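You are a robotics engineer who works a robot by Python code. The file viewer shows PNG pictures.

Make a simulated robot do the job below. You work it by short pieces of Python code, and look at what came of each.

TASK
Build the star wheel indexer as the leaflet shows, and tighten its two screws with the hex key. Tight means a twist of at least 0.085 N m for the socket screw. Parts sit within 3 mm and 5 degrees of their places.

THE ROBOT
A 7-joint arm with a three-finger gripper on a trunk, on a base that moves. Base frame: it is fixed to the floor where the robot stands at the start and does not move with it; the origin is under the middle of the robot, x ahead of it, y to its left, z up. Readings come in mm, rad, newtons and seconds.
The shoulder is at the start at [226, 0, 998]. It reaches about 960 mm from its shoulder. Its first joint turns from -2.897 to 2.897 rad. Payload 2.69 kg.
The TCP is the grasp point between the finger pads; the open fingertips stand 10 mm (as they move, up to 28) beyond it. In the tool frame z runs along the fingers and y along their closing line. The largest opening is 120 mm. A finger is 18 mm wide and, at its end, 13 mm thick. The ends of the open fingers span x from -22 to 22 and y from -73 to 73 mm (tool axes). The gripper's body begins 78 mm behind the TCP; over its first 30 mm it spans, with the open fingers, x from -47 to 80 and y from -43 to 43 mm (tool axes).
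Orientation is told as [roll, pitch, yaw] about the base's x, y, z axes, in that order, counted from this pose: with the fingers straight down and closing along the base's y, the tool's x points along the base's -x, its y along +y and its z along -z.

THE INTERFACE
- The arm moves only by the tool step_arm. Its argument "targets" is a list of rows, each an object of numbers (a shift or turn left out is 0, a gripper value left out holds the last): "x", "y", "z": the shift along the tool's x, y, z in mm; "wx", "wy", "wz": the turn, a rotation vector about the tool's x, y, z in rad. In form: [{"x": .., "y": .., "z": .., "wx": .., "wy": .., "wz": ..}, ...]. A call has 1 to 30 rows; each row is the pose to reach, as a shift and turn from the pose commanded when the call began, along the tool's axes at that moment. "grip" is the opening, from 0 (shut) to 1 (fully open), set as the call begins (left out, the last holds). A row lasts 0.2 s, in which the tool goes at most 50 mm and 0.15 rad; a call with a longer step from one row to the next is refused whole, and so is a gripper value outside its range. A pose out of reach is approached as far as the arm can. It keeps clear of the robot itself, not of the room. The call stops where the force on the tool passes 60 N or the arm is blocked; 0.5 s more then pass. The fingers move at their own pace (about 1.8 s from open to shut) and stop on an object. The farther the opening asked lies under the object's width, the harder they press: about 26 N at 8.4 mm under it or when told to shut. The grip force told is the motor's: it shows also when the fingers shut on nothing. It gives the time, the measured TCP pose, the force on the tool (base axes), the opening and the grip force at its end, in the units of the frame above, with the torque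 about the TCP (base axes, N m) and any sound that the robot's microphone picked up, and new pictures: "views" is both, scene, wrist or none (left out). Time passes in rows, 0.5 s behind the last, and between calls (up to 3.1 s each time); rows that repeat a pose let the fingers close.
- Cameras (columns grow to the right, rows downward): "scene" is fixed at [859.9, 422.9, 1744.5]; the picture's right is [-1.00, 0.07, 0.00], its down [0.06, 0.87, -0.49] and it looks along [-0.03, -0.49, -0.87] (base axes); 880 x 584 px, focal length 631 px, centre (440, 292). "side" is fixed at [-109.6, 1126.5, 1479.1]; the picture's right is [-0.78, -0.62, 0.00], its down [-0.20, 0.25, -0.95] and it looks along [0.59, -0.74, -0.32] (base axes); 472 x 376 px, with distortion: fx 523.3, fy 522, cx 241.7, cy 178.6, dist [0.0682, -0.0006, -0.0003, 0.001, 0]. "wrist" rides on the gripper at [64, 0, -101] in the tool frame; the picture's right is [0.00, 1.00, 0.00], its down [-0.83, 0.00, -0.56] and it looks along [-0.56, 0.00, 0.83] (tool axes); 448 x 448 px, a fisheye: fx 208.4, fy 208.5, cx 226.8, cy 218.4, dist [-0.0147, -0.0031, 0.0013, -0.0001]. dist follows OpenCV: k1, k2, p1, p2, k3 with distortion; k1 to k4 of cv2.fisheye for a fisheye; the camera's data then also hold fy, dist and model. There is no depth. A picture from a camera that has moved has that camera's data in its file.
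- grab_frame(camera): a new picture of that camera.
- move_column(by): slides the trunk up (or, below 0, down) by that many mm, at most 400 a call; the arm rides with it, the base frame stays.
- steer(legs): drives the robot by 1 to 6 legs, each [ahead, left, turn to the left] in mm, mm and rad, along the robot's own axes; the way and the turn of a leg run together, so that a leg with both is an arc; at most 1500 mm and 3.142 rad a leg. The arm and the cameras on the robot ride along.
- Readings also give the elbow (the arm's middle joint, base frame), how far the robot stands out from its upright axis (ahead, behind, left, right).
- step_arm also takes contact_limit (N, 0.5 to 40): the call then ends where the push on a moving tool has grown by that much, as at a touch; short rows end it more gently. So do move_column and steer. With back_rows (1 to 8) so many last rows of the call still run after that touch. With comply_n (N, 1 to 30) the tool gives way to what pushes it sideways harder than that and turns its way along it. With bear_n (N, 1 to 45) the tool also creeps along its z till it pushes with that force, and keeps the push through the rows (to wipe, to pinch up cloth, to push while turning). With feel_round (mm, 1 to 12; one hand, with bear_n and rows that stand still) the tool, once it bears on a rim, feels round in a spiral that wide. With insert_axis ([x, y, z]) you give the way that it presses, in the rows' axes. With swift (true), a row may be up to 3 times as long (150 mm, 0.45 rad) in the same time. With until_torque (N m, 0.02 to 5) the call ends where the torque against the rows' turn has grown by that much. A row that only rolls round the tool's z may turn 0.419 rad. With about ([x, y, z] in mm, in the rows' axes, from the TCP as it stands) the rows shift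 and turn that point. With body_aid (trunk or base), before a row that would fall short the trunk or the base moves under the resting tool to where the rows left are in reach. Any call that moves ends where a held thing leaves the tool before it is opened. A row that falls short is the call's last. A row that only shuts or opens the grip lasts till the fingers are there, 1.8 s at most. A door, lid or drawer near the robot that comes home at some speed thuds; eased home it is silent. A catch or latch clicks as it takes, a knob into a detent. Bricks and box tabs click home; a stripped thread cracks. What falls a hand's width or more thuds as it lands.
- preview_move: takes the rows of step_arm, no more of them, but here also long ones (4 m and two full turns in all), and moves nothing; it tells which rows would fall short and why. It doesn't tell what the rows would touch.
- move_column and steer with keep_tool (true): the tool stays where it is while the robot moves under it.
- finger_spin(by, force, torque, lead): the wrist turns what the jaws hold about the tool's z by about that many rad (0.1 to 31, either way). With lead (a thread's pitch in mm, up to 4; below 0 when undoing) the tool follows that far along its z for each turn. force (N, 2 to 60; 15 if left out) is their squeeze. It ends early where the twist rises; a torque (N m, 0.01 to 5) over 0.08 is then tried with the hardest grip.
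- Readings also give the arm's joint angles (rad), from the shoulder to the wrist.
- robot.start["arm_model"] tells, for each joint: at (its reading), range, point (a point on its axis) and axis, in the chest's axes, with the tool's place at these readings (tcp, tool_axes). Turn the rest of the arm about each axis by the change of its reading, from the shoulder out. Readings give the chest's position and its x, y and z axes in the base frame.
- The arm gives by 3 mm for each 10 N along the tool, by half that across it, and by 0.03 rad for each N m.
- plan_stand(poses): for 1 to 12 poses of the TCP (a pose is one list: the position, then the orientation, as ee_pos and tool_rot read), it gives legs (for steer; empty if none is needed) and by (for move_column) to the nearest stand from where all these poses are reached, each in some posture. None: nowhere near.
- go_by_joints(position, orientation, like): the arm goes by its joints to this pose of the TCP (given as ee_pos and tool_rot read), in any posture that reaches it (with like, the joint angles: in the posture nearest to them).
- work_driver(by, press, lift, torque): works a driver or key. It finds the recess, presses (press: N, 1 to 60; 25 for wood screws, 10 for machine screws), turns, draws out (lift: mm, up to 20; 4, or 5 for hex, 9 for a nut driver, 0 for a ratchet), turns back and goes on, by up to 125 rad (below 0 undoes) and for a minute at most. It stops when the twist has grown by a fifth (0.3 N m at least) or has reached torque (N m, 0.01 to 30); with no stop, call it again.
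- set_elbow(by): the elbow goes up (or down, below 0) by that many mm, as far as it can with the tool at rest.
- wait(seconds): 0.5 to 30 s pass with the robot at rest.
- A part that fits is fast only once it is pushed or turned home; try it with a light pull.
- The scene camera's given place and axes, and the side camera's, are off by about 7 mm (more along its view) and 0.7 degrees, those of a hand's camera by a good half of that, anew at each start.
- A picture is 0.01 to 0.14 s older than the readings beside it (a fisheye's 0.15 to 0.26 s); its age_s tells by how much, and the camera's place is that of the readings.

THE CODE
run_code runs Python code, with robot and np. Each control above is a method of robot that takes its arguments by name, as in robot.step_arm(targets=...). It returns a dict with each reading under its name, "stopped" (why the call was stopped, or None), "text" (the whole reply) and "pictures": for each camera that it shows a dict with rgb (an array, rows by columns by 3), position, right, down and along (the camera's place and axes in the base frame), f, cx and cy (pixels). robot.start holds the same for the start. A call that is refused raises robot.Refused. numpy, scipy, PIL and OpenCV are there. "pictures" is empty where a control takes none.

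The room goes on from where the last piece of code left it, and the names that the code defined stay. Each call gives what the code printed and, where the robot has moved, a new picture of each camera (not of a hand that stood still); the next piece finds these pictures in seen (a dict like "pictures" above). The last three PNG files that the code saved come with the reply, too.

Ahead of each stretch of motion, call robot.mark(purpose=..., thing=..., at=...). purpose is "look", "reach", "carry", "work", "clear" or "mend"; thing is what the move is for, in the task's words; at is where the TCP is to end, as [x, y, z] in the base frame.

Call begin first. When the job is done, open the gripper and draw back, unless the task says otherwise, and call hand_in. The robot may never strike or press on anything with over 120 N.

Request:
begin()

```text
The code runs in /workdir/runs/start0.
time_s: 0.0
ee_pos: [502.6, -13.2, 1101.1]
tool_rot: [-0.002, 0.0, 0.0]
force: [0.2, -1.6, 1.0]
ft_torque: [0.0, -0.02, 0.02]
width: 119.8
gripper_force: 0.0
joint angles: [1.222, 1.97, -0.756, 2.033, -0.773, 2.011, -1.969]
elbow: [358.5, -295.3, 1162.9]
trunk travel left (down, up): [-575.0, 38.0]
robot x, y, heading: [1.0, -2.2, 0.001]
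stands out: [551.0, 306.0, 306.0, 359.0]
chest position: [125.2, 1.1, 997.8]
chest axes: [[1.0, 0.0, 0.0], [0.0, 1.0, 0.0], [0.0, 0.0, 1.0]]
at 0 s; pictures: scene, wrist, side
```

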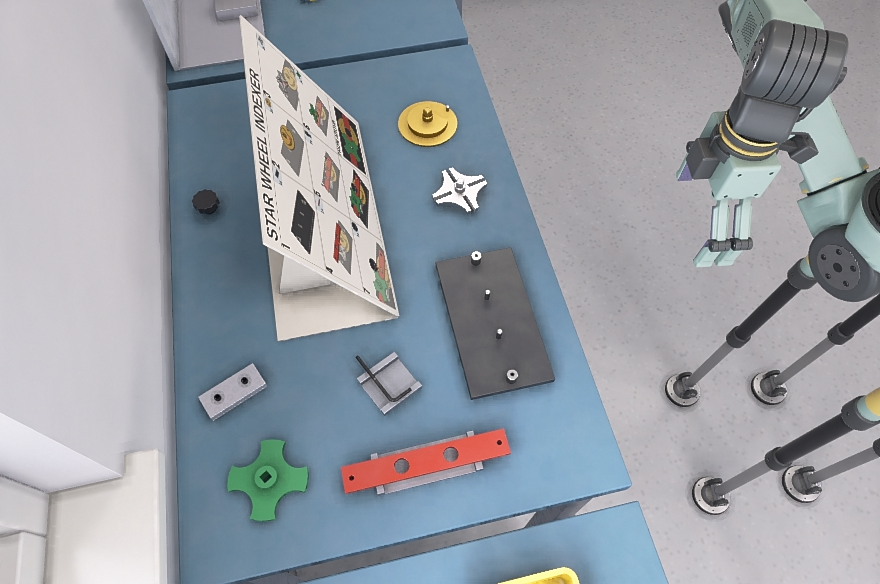

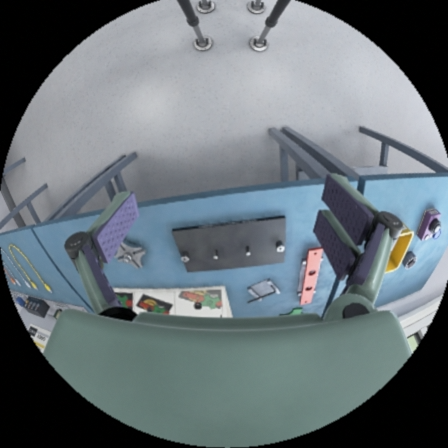

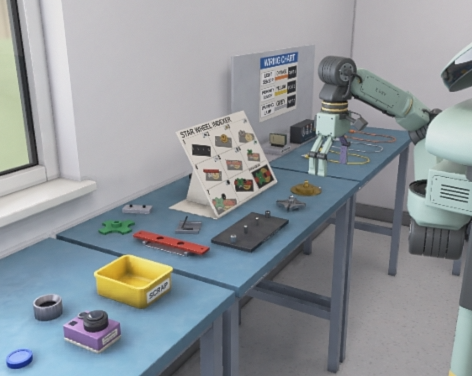

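```python
import numpy as np, cv2, os
from PIL import Image
print(robot.start.keys())
for k,v in robot.start.items():
    if k not in ('pictures','text'): print(k,v)
for c,p in robot.start['pictures'].items():
    print(c,{k:v for k,v in p.items() if k!='rgb'})
P0=robot.start['pictures']
def crop(img,x0,y0,x1,y1,s,name):
    im=Image.fromarray(np.asarray(img).astype(np.uint8)).crop((x0,y0,x1,y1)).resize((int((x1-x0)*s),int((y1-y0)*s)),Image.LANCZOS); im.save(name); return im
im=crop(P0['scene']['rgb'],220,0,420,340,4,'a.png'); im.rotate(-90,expand=True).save('a.png')
crop(P0['side']['rgb'],160,100,330,260,6,'b.png')
print(os.getcwd(), os.listdir('.'))
```

```text
dict_keys(['stopped', 'text', 'time_s', 'ee_pos', 'tool_rot', 'force', 'ft_torque', 'width', 'gripper_force', 'joint angles', 'elbow', 'trunk travel left (down, up)', 'robot x, y, heading', 'stands out', 'chest position', 'chest axes', 'pictures', 'arm_model'])
stopped None
time_s 0.0
ee_pos [502.6, -13.2, 1101.1]
tool_rot [-0.002, 0.0, 0.0]
force [0.2, -1.6, 1.0]
ft_torque [0.0, -0.02, 0.02]
width 119.8
gripper_force 0.0
joint angles [1.222, 1.97, -0.756, 2.033, -0.773, 2.011, -1.969]
elbow [358.5, -295.3, 1162.9]
trunk travel left (down, up) [-575.0, 38.0]
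robot x, y, heading [1.0, -2.2, 0.001]
stands out [551.0, 306.0, 306.0, 359.0]
chest position [125.2, 1.1, 997.8]
chest axes [[1.0, 0.0, 0.0], [0.0, 1.0, 0.0], [0.0, 0.0, 1.0]]
arm_model {'at': [1.22208, 1.97117, -0.7559, 2.03366, -0.77318, 2.00992, -1.96803], 'range': [[-2.86234, 2.86234], [-1.15192, 2.16421], [-2.56563, 2.56563], [0.03491, 2.56563], [-2.86234, 2.86234], [-2.00713, 2.00713], [-3.00197, 3.00197]], 'point': [[100.0, 0.0, 100.0], [100.0, 0.0, 0.0], [134.0, -93.5, 42.1], [232.6, -293.9, 164.0], [291.5, -217.2, 235.9], [377.0, -12.8, 340.0], [377.1, -12.8, 270.0]], 'axis': [[0.0, 0.0, -1.0], [-0.9398, -0.3417, 0.0], [0.3147, -0.8654, 0.3898], [-0.7752, 0.0027, 0.6317], [0.3496, 0.8347, 0.4255], [-0.9223, 0.3865, -0.0004], [0.0005, 0.0002, -1.0]], 'slides': [False, False, False, False, False, False, False], 'tcp': [377.2, -12.8, 104.6], 'tool_axes': [[-1.0, -0.0003, -0.0005], [-0.0003, 1.0, 0.0002], [0.0005, 0.0002, -1.0]]}
scene {'position': array([ 859.9,  422.9, 1744.5]), 'right': array([-0.9976,  0.0688,  0.    ]), 'down': array([ 0.0599,  0.8692, -0.4909]), 'along': array([-0.0338, -0.4897, -0.8712]), 'f': 630.6, 'cx': 440.0, 'cy': 292.0, 'age_s': 0.044}
wrist {'position': array([ 436.7,  -13. , 1203.1]), 'right': array([-5.9e-03,  1.0e+00,  6.0e-04]), 'down': array([0.83  , 0.0046, 0.5577]), 'along': array([ 0.5577,  0.0038, -0.83  ]), 'f': 208.4, 'cx': 226.8, 'cy': 218.4, 'fy': 208.5, 'dist': array([-0.0147, -0.0031,  0.0013, -0.0001]), 'model': 'fisheye', 'age_s': 0.226}
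side {'position': array([-109.6, 1126.5, 1479.1]), 'right': array([-0.7818, -0.6236,  0.    ]), 'down': array([-0.1969,  0.2469, -0.9488]), 'along': array([ 0.5917, -0.7418, -0.3158]), 'f': 523.3, 'cx': 241.7, 'cy': 178.6, 'fy': 522.0, 'dist': array([ 0.0682, -0.0006, -0.0003,  0.001 ,  0.    ]), 'model': 'radial', 'age_s': 0.041}
/workdir/runs/start0 ['now.json', '.link', '.new', 'a.png', '.mark', '.shown', 'printed.txt', 'pics', 'b.png']
at 0 s; pictures: a.png, b.png
```

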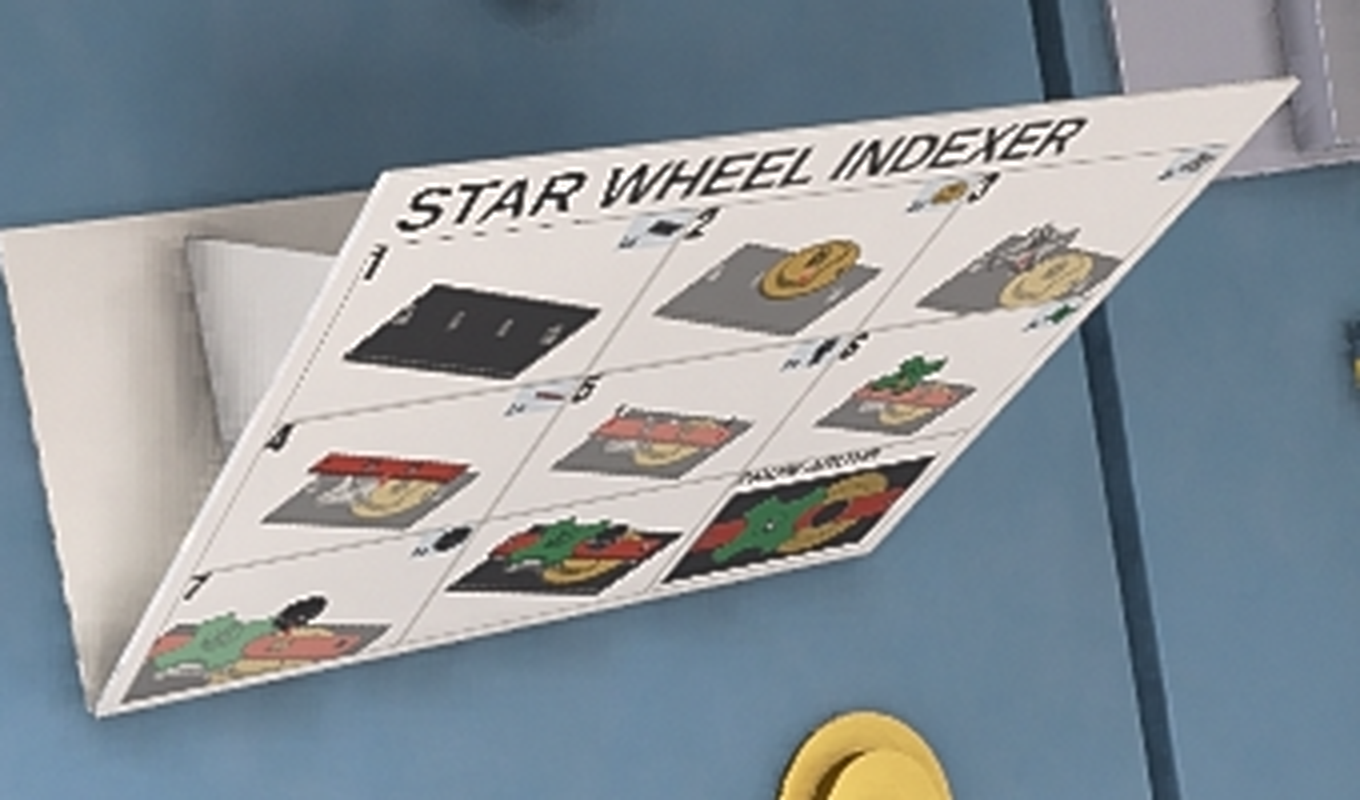

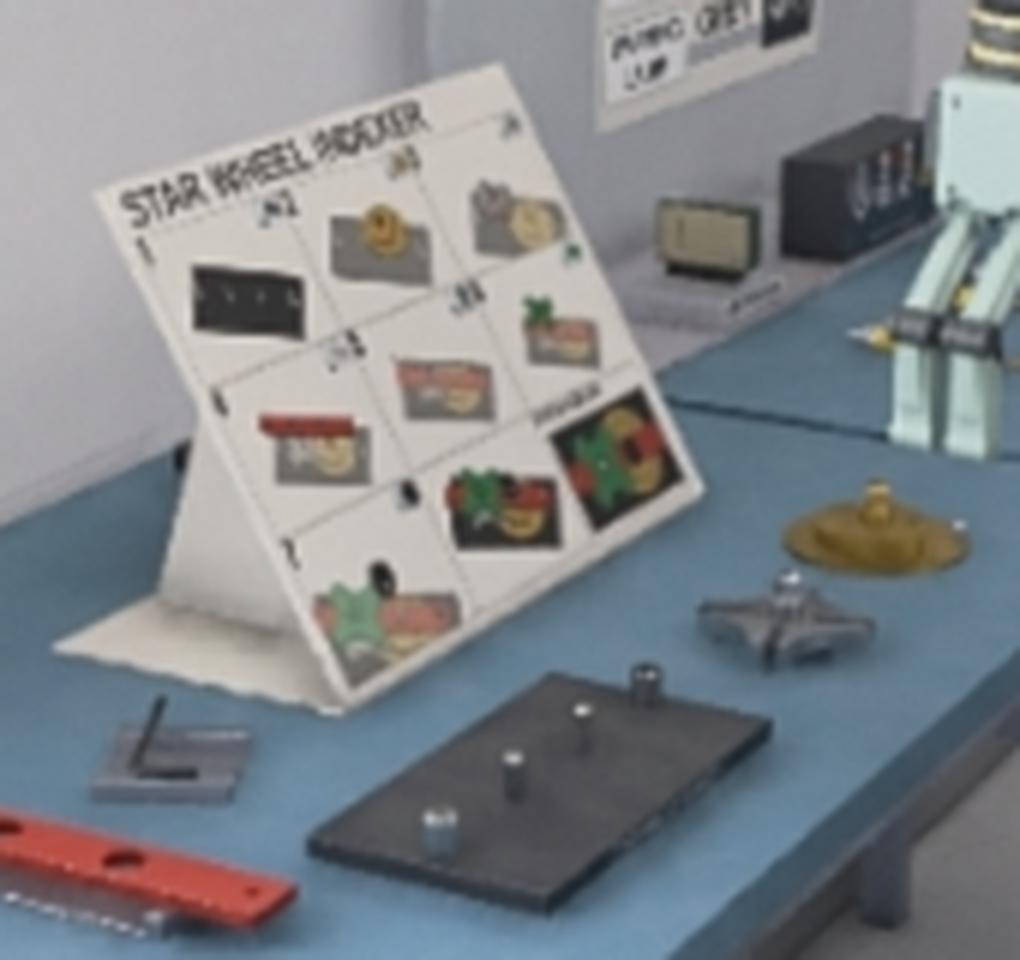

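```python
r=robot.grab_frame(camera='scene'); print(r.keys()); 
def grab(cam):
    r=robot.grab_frame(camera=cam)
    return r['pictures'][cam] if 'pictures' in r else r
def avg(cam,n=8):
    ps=[grab(cam) for _ in range(n)]
    p=dict(ps[-1]); p['rgb']=np.mean([q['rgb'].astype(float) for q in ps],0); return p
S0=avg('scene',8); D0=avg('side',8); W0=avg('wrist',4)
src=np.float32([[263,244],[240,16],[358,122],[398,316]])
dst=np.float32([[0,0],[1400,0],[1400,1100],[0,1100]])
H=cv2.getPerspectiveTransform(src,dst)
Image.fromarray(np.clip(cv2.warpPerspective(S0['rgb'].astype(np.float32),H,(1400,1100),flags=cv2.INTER_CUBIC),0,255).astype(np.uint8)).save('a.png')
crop(S0['rgb'],380,80,580,410,4,'b.png')
crop(S0['rgb'],180,330,530,540,4,'c.png')
print(robot.wait.__doc__)
```

```text
dict_keys(['stopped', 'text', 'taken', 'pictures'])
None
at 0 s; pictures: a.png, b.png, c.png
```

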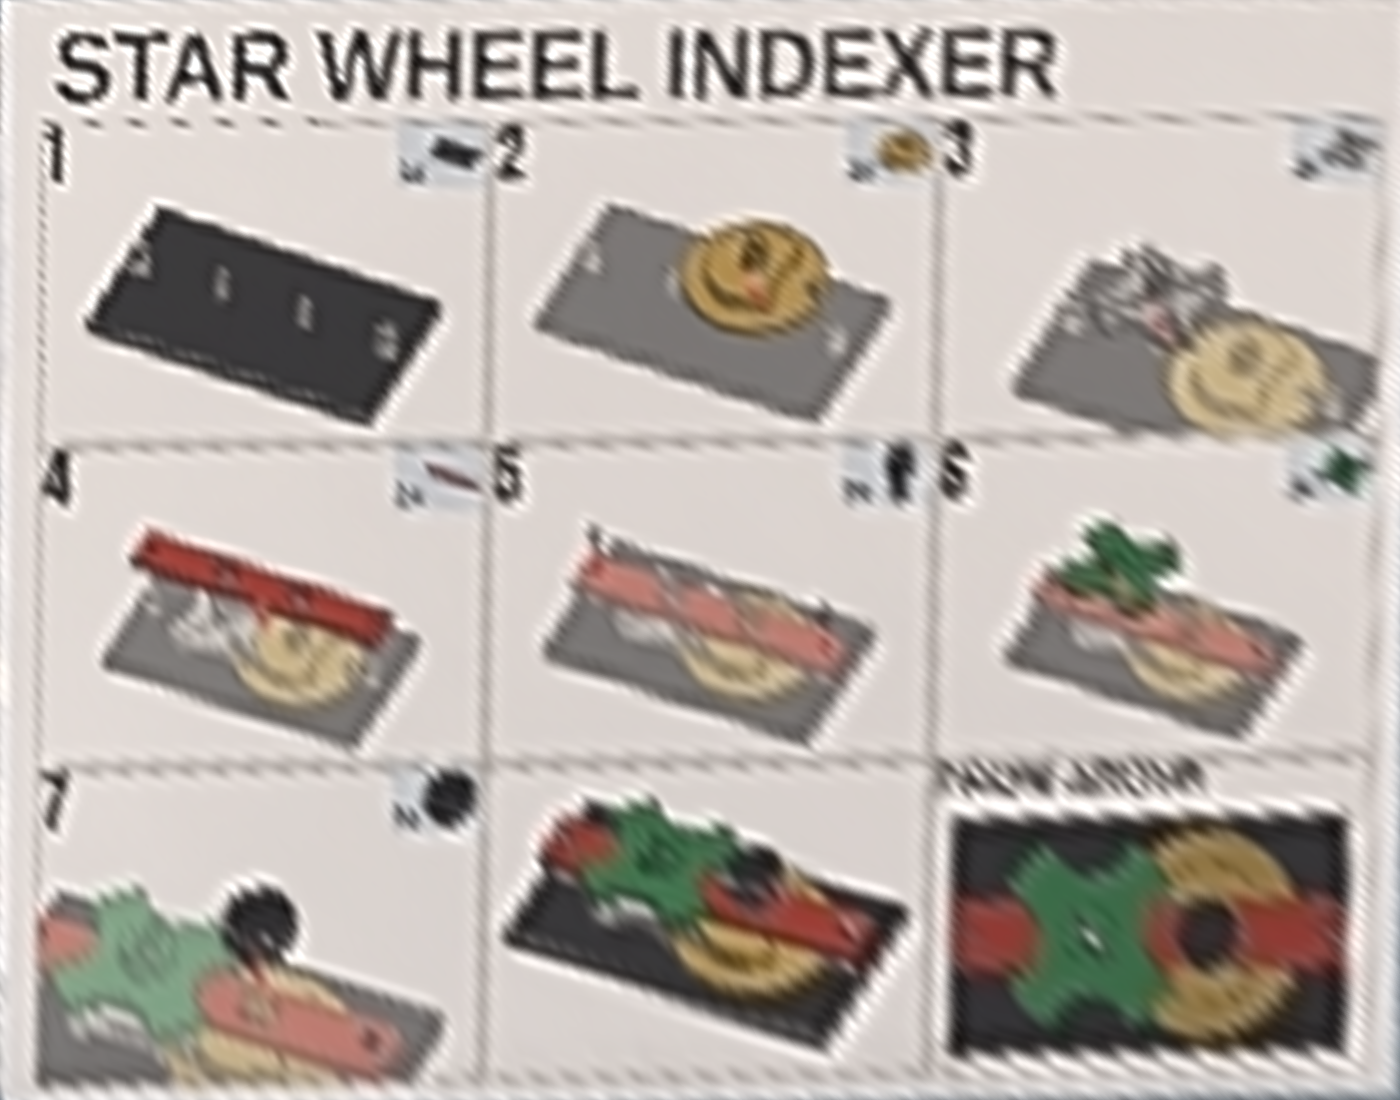

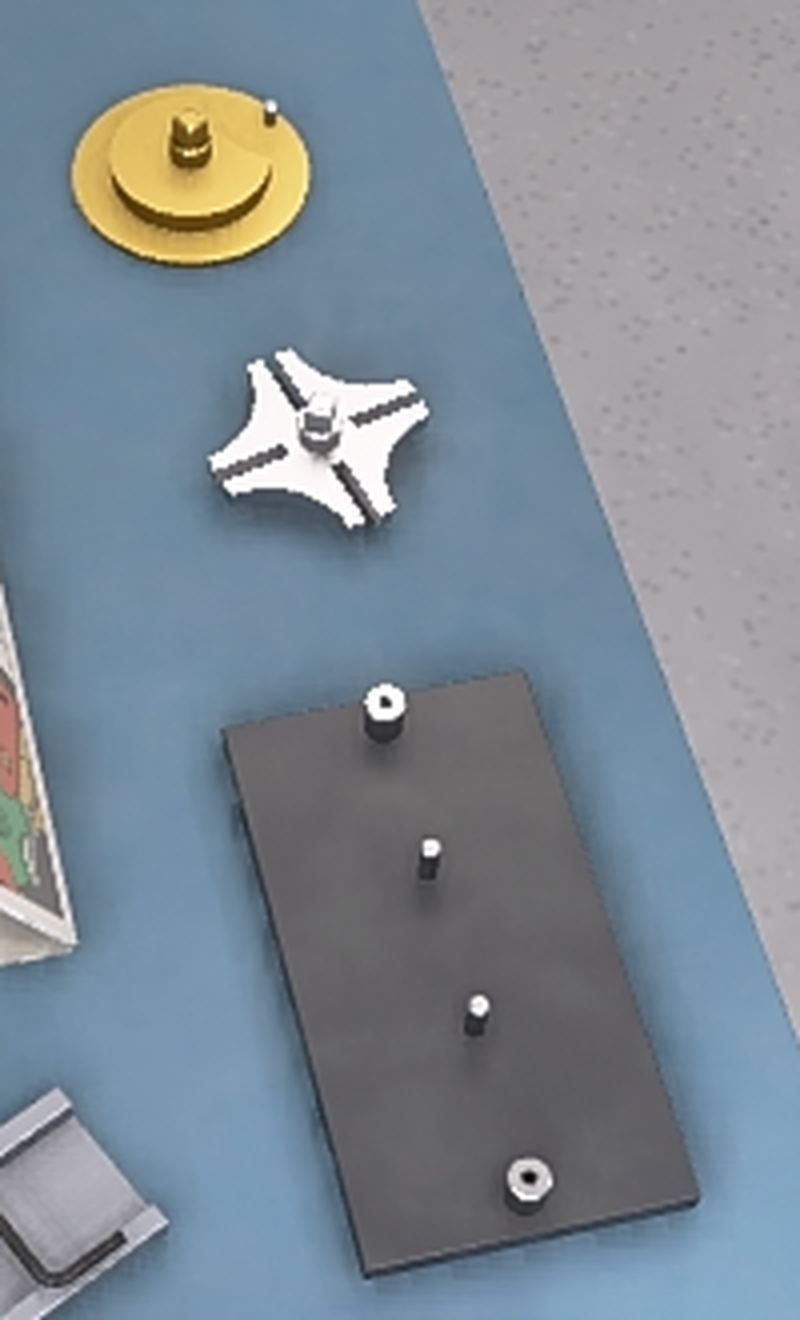

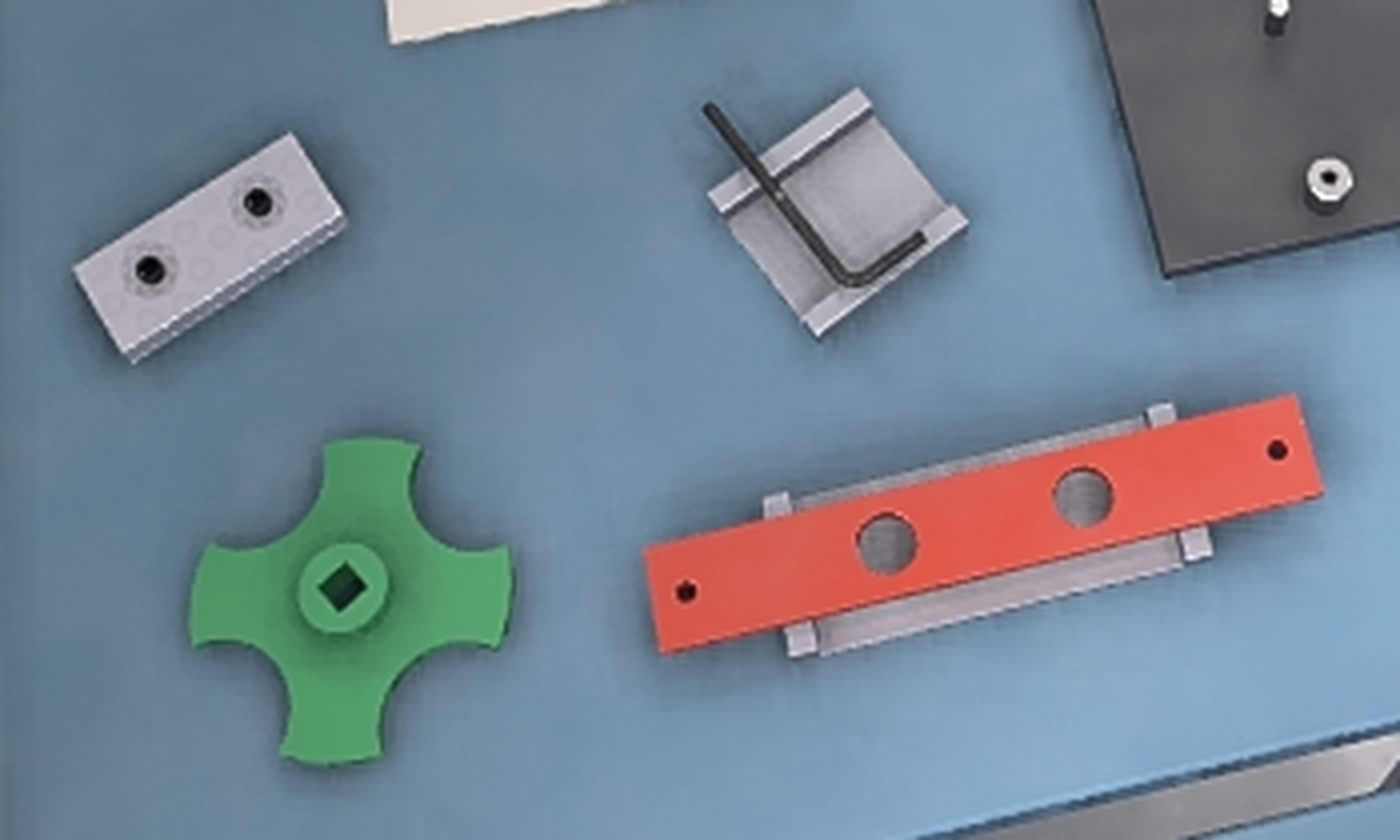

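```python
from scipy.spatial.transform import Rotation as Rot
from scipy.optimize import least_squares
def Rc(p): return np.array([p['right'],p['down'],p['along']],float)
def proj(p,X):
    X=np.atleast_2d(np.asarray(X,float)); c=(X-p['position'])@Rc(p).T
    fx=p['f']; fy=p.get('fy',fx); m=p.get('model')
    if m=='fisheye':
        r=np.hypot(c[:,0],c[:,1]); th=np.arctan2(r,c[:,2]); k=p['dist']
        td=th*(1+k[0]*th**2+k[1]*th**4+k[2]*th**6+k[3]*th**8); s=td/np.maximum(r,1e-9)
        x=c[:,0]*s; y=c[:,1]*s
    else:
        x=c[:,0]/c[:,2]; y=c[:,1]/c[:,2]
        if m=='radial':
            k1,k2,p1,p2,k3=p['dist']; r2=x*x+y*y; g=1+k1*r2+k2*r2**2+k3*r2**3
            x,y=x*g+2*p1*x*y+p2*(r2+2*x*x), y*g+p1*(r2+2*y*y)+2*p2*x*y
    return np.c_[fx*x+p['cx'],fy*y+p['cy']]
def ray(p,uv):
    fx=p['f']; fy=p.get('fy',fx); m=p.get('model')
    x=(uv[0]-p['cx'])/fx; y=(uv[1]-p['cy'])/fy
    if m=='fisheye':
        td=np.hypot(x,y); th=td; k=p['dist']
        for _ in range(20): th=td/(1+k[0]*th**2+k[1]*th**4+k[2]*th**6+k[3]*th**8)
        d=np.array([x/td*np.sin(th),y/td*np.sin(th),np.cos(th)])
    elif m=='radial':
        q=cv2.undistortPoints(np.array([[[uv[0],uv[1]]]],float),np.array([[fx,0,p['cx']],[0,fy,p['cy']],[0,0,1]]),np.array(p['dist']))[0,0]
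        d=np.array([q[0],q[1],1])
    else: d=np.array([x,y,1])
    d=Rc(p).T@d; return d/np.linalg.norm(d)
def onz(p,uv,z):
    d=ray(p,uv); return p['position']+d*(z-p['position'][2])/d[2]
def tri(obs):
    A=np.zeros((3,3)); b=np.zeros(3)
    for p,uv in obs:
        d=ray(p,uv); M=np.eye(3)-np.outer(d,d); A+=M; b+=M@p['position']
    X=np.linalg.solve(A,b); return X,[np.round(proj(p,X)[0]-uv,1) for p,uv in obs]
np.set_printoptions(precision=2,suppress=True)
sb=lambda x,y:(380+x/4-.5,80+y/4-.5); sc=lambda x,y:(180+x/4-.5,330+y/4-.5); db=lambda x,y:(160+x/6-.5,100+y/6-.5)
pts={'postR':(sb(385,702),db(647,672)),'pinR':(sb(431,848),db(583,711)),'pinL':(sb(479,1005),db(513,758)),'postL':(sb(529,1178),db(440,817)),
'c1':(sb(222,731),db(553,674)),'c2':(sb(525,671),db(773,720)),'c3':(sb(699,1197),db(550,893)),'c4':(sb(365,1272),db(308,846)),
'drvtop':(sb(190,122),db(878,487)),'drvpin':(sb(271,106),db(959,525)),'startop':(sb(320,405),db(790,578)),'keytip':(sc(708,106),db(162,700)),'keyshort':(sc(925,238),db(198,773))}
for k,(a,b) in pts.items(): print(k,*tri([(S0,a),(D0,b)]))
crop(D0['rgb'],80,180,300,280,6,'a.png')
crop(W0['rgb'],100,190,340,330,6,'b.png')
crop(S0['rgb'],170,170,240,240,10,'c.png')
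```

```text
postR [ 770.34 -122.76  869.24] [array([-4.1,  6.5]), array([ 3.5, -2. ])]
pinR [758.93 -51.71 872.79] [array([-4.1,  6.4]), array([ 3.5, -1.9])]
pinL [748.11  18.43 873.62] [array([-4.3,  6.7]), array([ 3.7, -1.9])]
postL [736.98  87.89 869.79] [array([-4.2,  6.7]), array([ 3.8, -1.8])]
c1 [ 836.46 -127.22  848.98] [array([-3.7,  5.8]), array([ 3.1, -1.7])]
c2 [ 707.65 -146.43  850.84] [array([-3.9,  6. ]), array([ 3.3, -2.1])]
c3 [670.86  91.71 851.98] [array([-3.7,  5.9]), array([ 3.4, -1.7])]
c4 [798.81 111.09 844.8 ] [array([-4.2,  6.7]), array([ 3.8, -1.5])]
drvtop [ 831.19 -445.42  875.33] [array([-3.6,  6.3]), array([ 2.9, -2.2])]
drvpin [ 790.99 -476.18  851.84] [array([-3.7,  6.5]), array([ 3. , -2.4])]
startop [ 783.74 -275.34  874.66] [array([-3.5,  5.7]), array([ 2.9, -1.9])]
keytip [968.    35.21 851.09] [array([-4.4,  6.7]), array([ 3.7, -1.3])]
keyshort [887.05  93.89 851.77] [array([-4.2,  6.5]), array([ 3.6, -1.3])]
at 0 s; pictures: a.png, b.png, c.png
```

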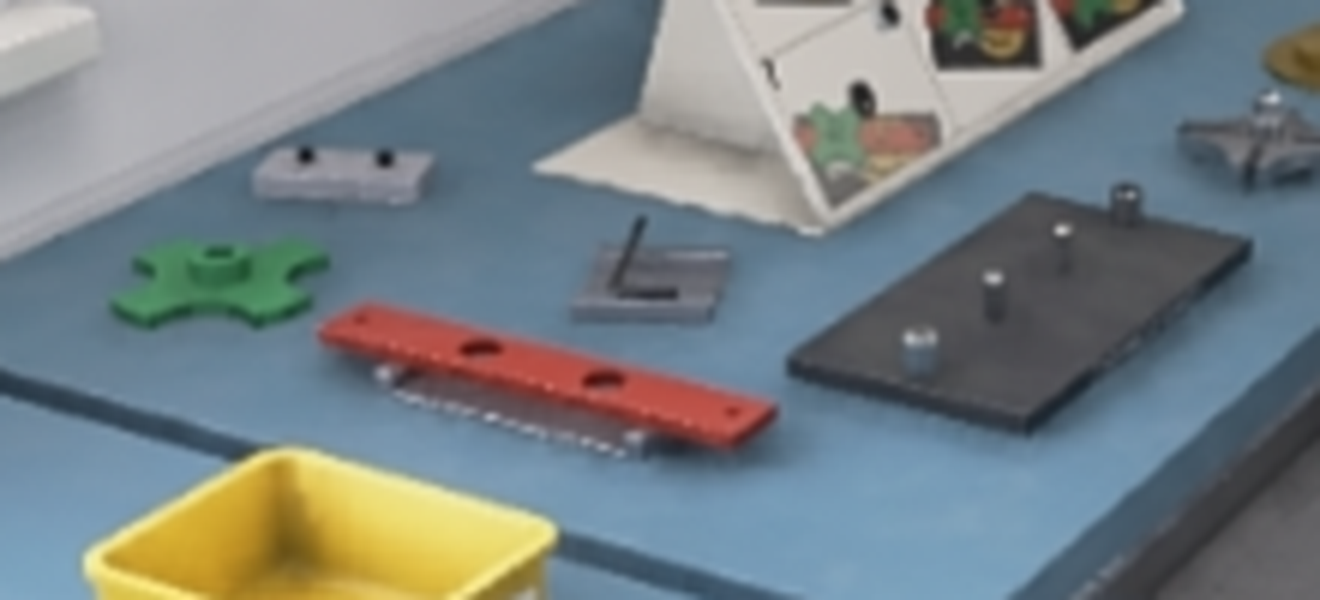

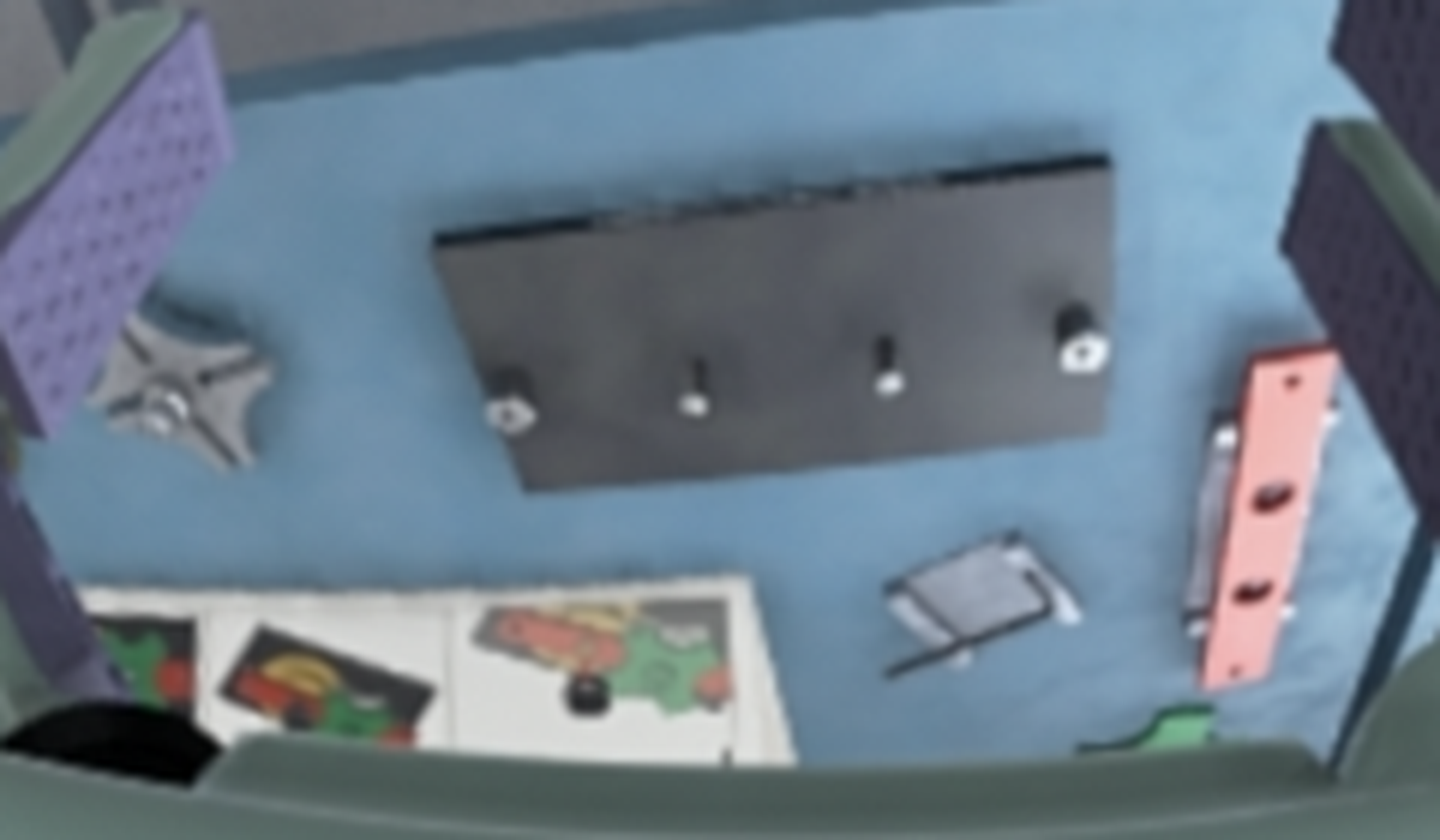

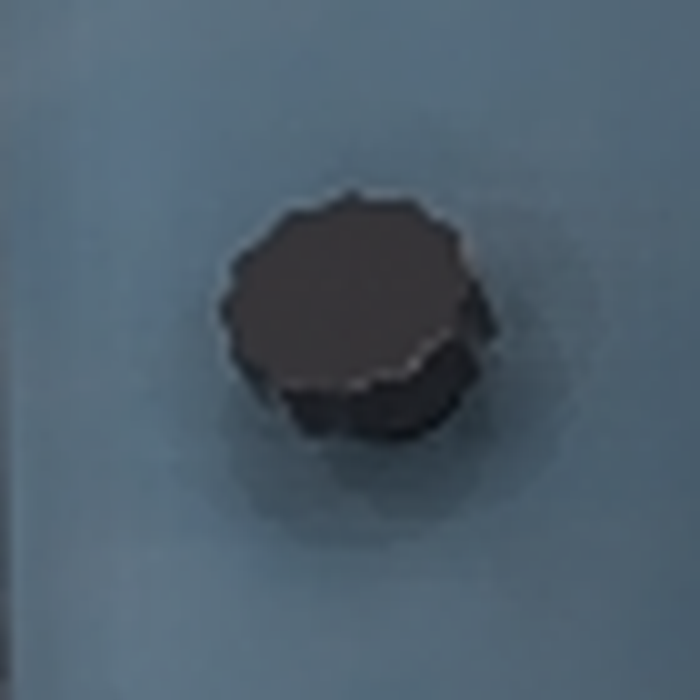

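```python
wb=lambda x,y:(100+x/6-.5,190+y/6-.5); da=lambda x,y:(80+x/6-.5,180+y/6-.5)
OBS={
'postR':dict(S=sb(385,702),D=db(647,672),W=wb(511,413)),'pinR':dict(S=sb(431,848),D=db(583,711),W=wb(694,404)),
'pinL':dict(S=sb(479,1005),D=db(513,758),W=wb(889,382)),'postL':dict(S=sb(529,1178),D=db(440,817),W=wb(1084,353)),
'c1':dict(S=sb(222,731),D=db(553,674),W=wb(526,493)),'c2':dict(S=sb(525,671),D=db(773,720),W=wb(434,248)),
'c3':dict(S=sb(699,1197),D=db(550,893),W=wb(1112,167)),'c4':dict(S=sb(365,1272),D=db(308,846),W=wb(1104,434)),
'drvtop':dict(S=sb(190,122),D=db(878,487)),'drvpin':dict(S=sb(271,106),D=db(959,525)),'startop':dict(S=sb(320,405),D=db(790,578),W=wb(163,416)),
'keytip':dict(S=sc(708,106),D=db(162,700),W=wb(886,674)),'keyshort':dict(S=sc(925,238),D=db(198,773),W=wb(1026,572)),'keycorner':dict(S=sc(846,283),D=db(135,770),W=wb(1049,610)),
'bh1':dict(S=sc(686,592),D=da(361,319),W=wb(1236,670)),'bh2':dict(S=sc(886,543),D=da(481,347),W=wb(1252,592)),'bh3':dict(S=sc(1083,497),D=da(603,379),W=wb(1273,496)),'bh4':dict(S=sc(1277,450),D=da(733,412),W=wb(1293,382)),
'scr1':dict(S=sc(149,269),D=da(306,152)),'scr2':dict(S=sc(257,201),D=da(385,156)),'green':dict(S=sc(342,587),D=da(219,251)),
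'lfTL':dict(S=(262.5,243.5),D=db(92,193)),'lfTR':dict(S=(239.5,15.5),D=db(503,62)),'lfBL':dict(S=(398.5,315.5),D=db(345,712),W=wb(750,575)),'lfBR':dict(S=(357.5,121.5),D=db(706,490)),
}
def adj(p,x):
    q=dict(p); R=Rot.from_rotvec(x[3:6]).as_matrix(); q['position']=p['position']+x[:3]
    for k in('right','down','along'): q[k]=R@p[k]
    return q
C0=dict(S=S0,D=D0,W=W0); names=list(OBS)
X0=np.array([tri([(C0[c],uv) for c,uv in OBS[n].items()])[0] for n in names])
def res(x):
    cams={c:adj(C0[c],x[6*i:6*i+6]) for i,c in enumerate('SDW')}; X=x[18:].reshape(-1,3); r=[]
    for n,Xi in zip(names,X):
        for c,uv in OBS[n].items(): r+=list((proj(cams[c],Xi)[0]-uv)/0.4)
    for i,(a,b) in enumerate([(7,.012),(7,.012),(3,.006)]): r+=list(x[6*i:6*i+3]/a)+list(x[6*i+3:6*i+6]/b)
    P=dict(zip(names,X))
    for g in(['c1','c2','c3','c4'],['postR','postL'],['bh1','bh2','bh3','bh4'],['scr1','scr2'],['lfTL','lfTR']):
        for n in g[1:]: r.append((P[n][2]-P[g[0]][2])/0.3)
    return np.array(r)
sol=least_squares(res,np.r_[np.zeros(18),X0.ravel()],loss='soft_l1')
print(sol.x[:18].reshape(3,6)*[1,1,1,57,57,57],np.sqrt(np.mean(sol.fun**2)))
PT=dict(zip(names,sol.x[18:].reshape(-1,3)))
for n in names: print(n,PT[n])
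S1,D1,W1=[adj(C0[c],sol.x[6*i:6*i+6]) for i,c in enumerate('SDW')]
d=lambda a,b:np.linalg.norm((PT[a]-PT[b])[:2])
print(d('postR','pinR'),d('pinR','pinL'),d('pinL','postL'),d('bh1','bh2'),d('bh2','bh3'),d('bh3','bh4'),d('c1','c2'),d('c2','c3'))
crop(S0['rgb'],660,120,800,290,6,'a.png')
crop(S0['rgb'],345,340,435,425,12,'b.png')
crop(W0['rgb'],20,150,448,340,3.3,'c.png')
```

```text
[[-0.7   4.96  1.32  0.8  -0.11 -0.25]
 [-1.34 -2.46 -1.01 -0.17 -0.22 -0.23]
 [ 0.37 -0.32 -0.05 -0.29  0.09 -0.09]] 0.5769520857106779
postR [ 762.69 -107.38  877.91]
pinR [752.03 -37.99 880.7 ]
pinL [741.29  30.99 881.02]
postL [730.81 100.43 877.96]
c1 [ 828.74 -111.84  857.79]
c2 [ 700.8  -131.04  857.81]
c3 [665.2  104.43 857.8 ]
c4 [792.49 124.42 857.75]
drvtop [ 821.52 -426.12  882.02]
drvpin [ 781.45 -456.33  858.72]
startop [ 775.57 -259.12  879.3 ]
keytip [959.08  47.78 861.42]
keyshort [879.78 105.67 860.76]
keycorner [909.39 120.73 860.38]
bh1 [967.51 229.61 867.2 ]
bh2 [898.58 217.87 867.22]
bh3 [829.46 207.19 867.2 ]
bh4 [760.19 195.74 867.19]
scr1 [1162.13   99.07  866.16]
scr2 [1124.87   75.61  866.15]
green [1084.66  219.43  868.42]
lfTL [1042.05    0.42 1109.59]
lfTR [1101.58 -414.83 1109.57]
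lfBL [893.14 -20.57 850.02]
lfBR [ 953.57 -437.73  850.23]
70.20422034367091 69.80553258585931 70.232079746322 69.92978068427804 69.94209734096448 70.20244897611033 129.37495964576746 238.15339677652625
at 0 s; pictures: a.png, b.png, c.png
```

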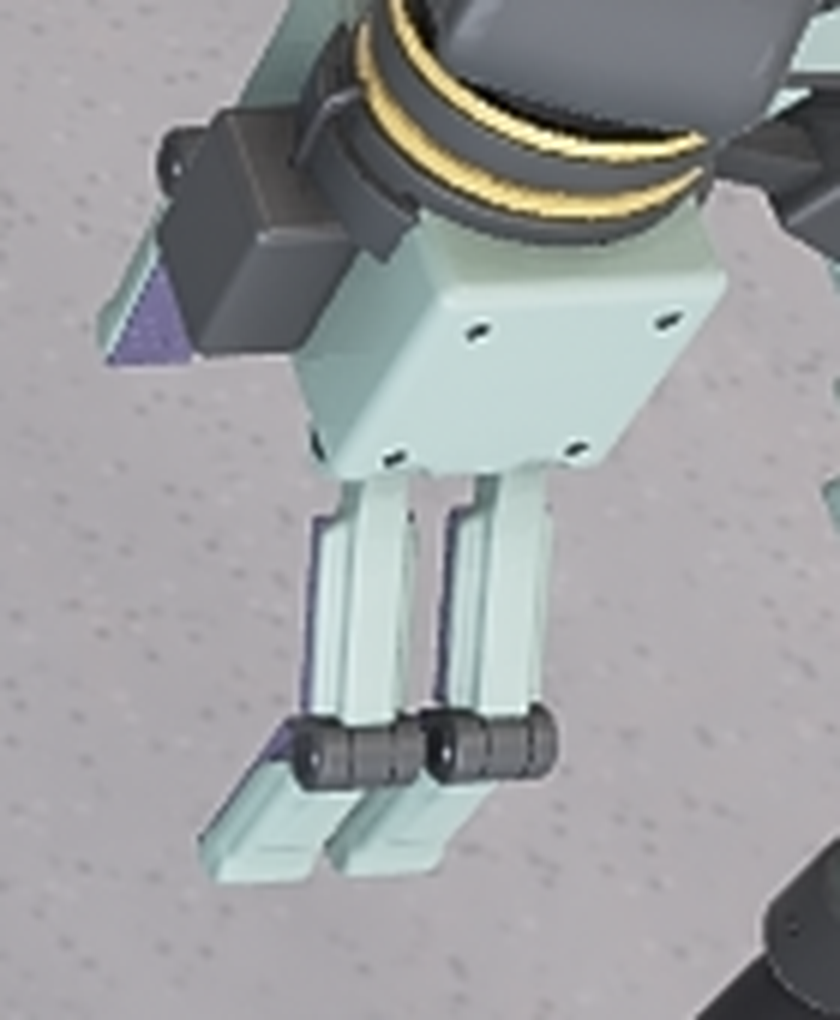

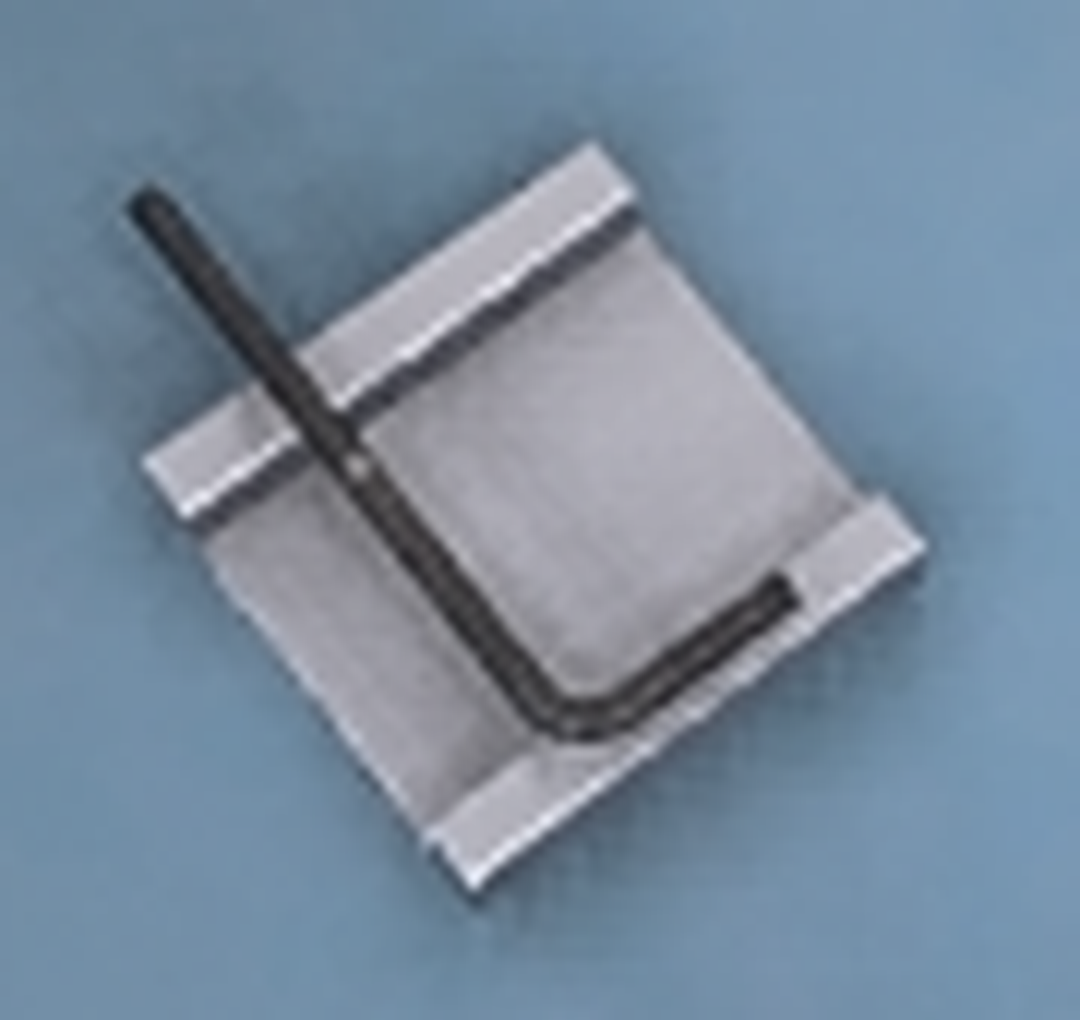

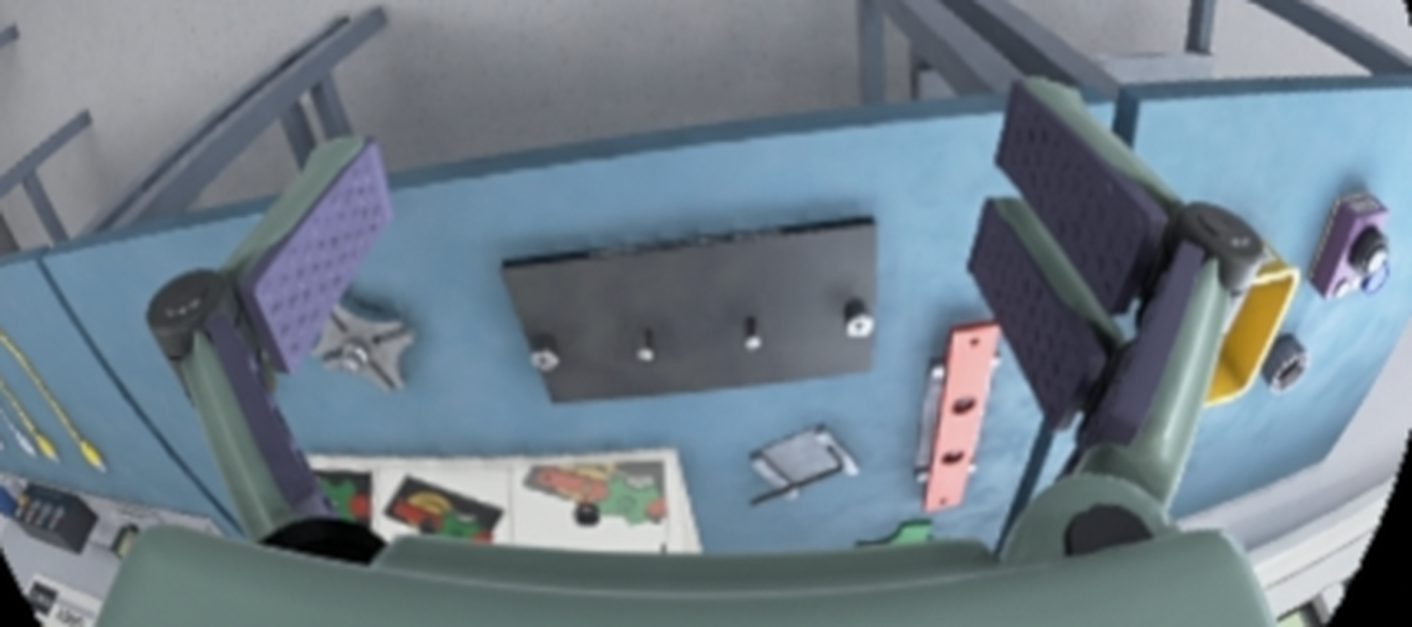

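```python
from PIL import ImageDraw
def ortho(p,cx,cy,z,half,s,ang=0,name=None,grid=10,hy=None,gamma=1.0):
    # picture: up = +x (turned by ang), left = +y
    hy=hy or half; W=int(2*half*s); Hh=int(2*hy*s)
    u=(np.arange(W)+.5)/s-half; v=(np.arange(Hh)+.5)/s-hy; U,V=np.meshgrid(u,v)
    a,b=-V,-U; c_,s_=np.cos(ang),np.sin(ang)
    X=np.stack([cx+a*c_-b*s_,cy+a*s_+b*c_,np.full_like(a,z)],-1).reshape(-1,3)
    uv=proj(p,X).reshape(Hh,W,2).astype(np.float32)
    im=cv2.remap(np.asarray(p['rgb'],np.float32),uv[...,0],uv[...,1],cv2.INTER_CUBIC)
    im=(255*(np.clip(im,0,255)/255)**gamma).astype(np.uint8); I=Image.fromarray(im)
    if grid:
        dr=ImageDraw.Draw(I)
        for i in range(-int(half//grid),int(half//grid)+1):
            for j in range(-int(hy//grid),int(hy//grid)+1):
                x=(i*grid+half)*s; y=(j*grid+hy)*s; k=4 if (i==0 and j==0) else 1
                dr.line([x-k,y,x+k,y],fill=(255,0,255)); dr.line([x,y-k,x,y+k],fill=(255,0,255))
    if name: I.save(name)
    return I
def tile(ims,name,cols=None):
    cols=cols or len(ims); w=max(i.width for i in ims); h=max(i.height for i in ims); rows=-(-len(ims)//cols)
    T=Image.new('RGB',(w*cols,h*rows))
    for k,i in enumerate(ims): T.paste(i,((k%cols)*w,(k//cols)*h))
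    T.save(name)
print('knob',onz(S1,(170+34.8-.5,170+29-.5),868))
for uv in[(685,390),(770,385),(712,495),(800,483)]: print('foot',onz(S1,uv,10))
for uv in[(470,45),(631,487),(168,90),(178,580)]: print('edge',onz(S1,uv,850))
for uv in[(278,340),(268,250)]: print('leafbase',onz(S1,uv,852))
PA=np.arctan2(*(PT['postL']-PT['postR'])[[1,0]])-np.pi/2; print('plate angle',np.degrees(PA))
ortho(S1,900,-100,858,450,1.6,name='a.png',grid=50,hy=380)
tile([ortho(S1,821.5,-426,856,65,5),ortho(S1,821.5,-426,866,65,5),ortho(S1,775.6,-259,864,65,5),ortho(S1,1084.7,219.4,857,65,5)],'b.png',2)
tile([ortho(S1,*PT['pinR'],20,15),ortho(S1,*PT['pinL'],20,15),ortho(W1,*PT['pinR'],20,15),ortho(W1,*PT['pinL'],20,15)],'c.png',2)
```

```text
knob [1217.18 -262.48  868.  ]
foot [ 109.32 -141.95   10.  ]
foot [-140.36 -138.83   10.  ]
foot [113.52 152.45  10.  ]
foot [-131.12  139.07   10.  ]
edge [ 720.5  -631.58  850.  ]
edge [583.15 266.97 850.  ]
edge [1323.32 -548.32  850.  ]
edge [1193.99  339.85  850.  ]
leafbase [1081.07    8.05  852.  ]
leafbase [1105.95 -159.14  852.  ]
plate angle 8.721190974371924
at 0 s; pictures: a.png, b.png, c.png
```

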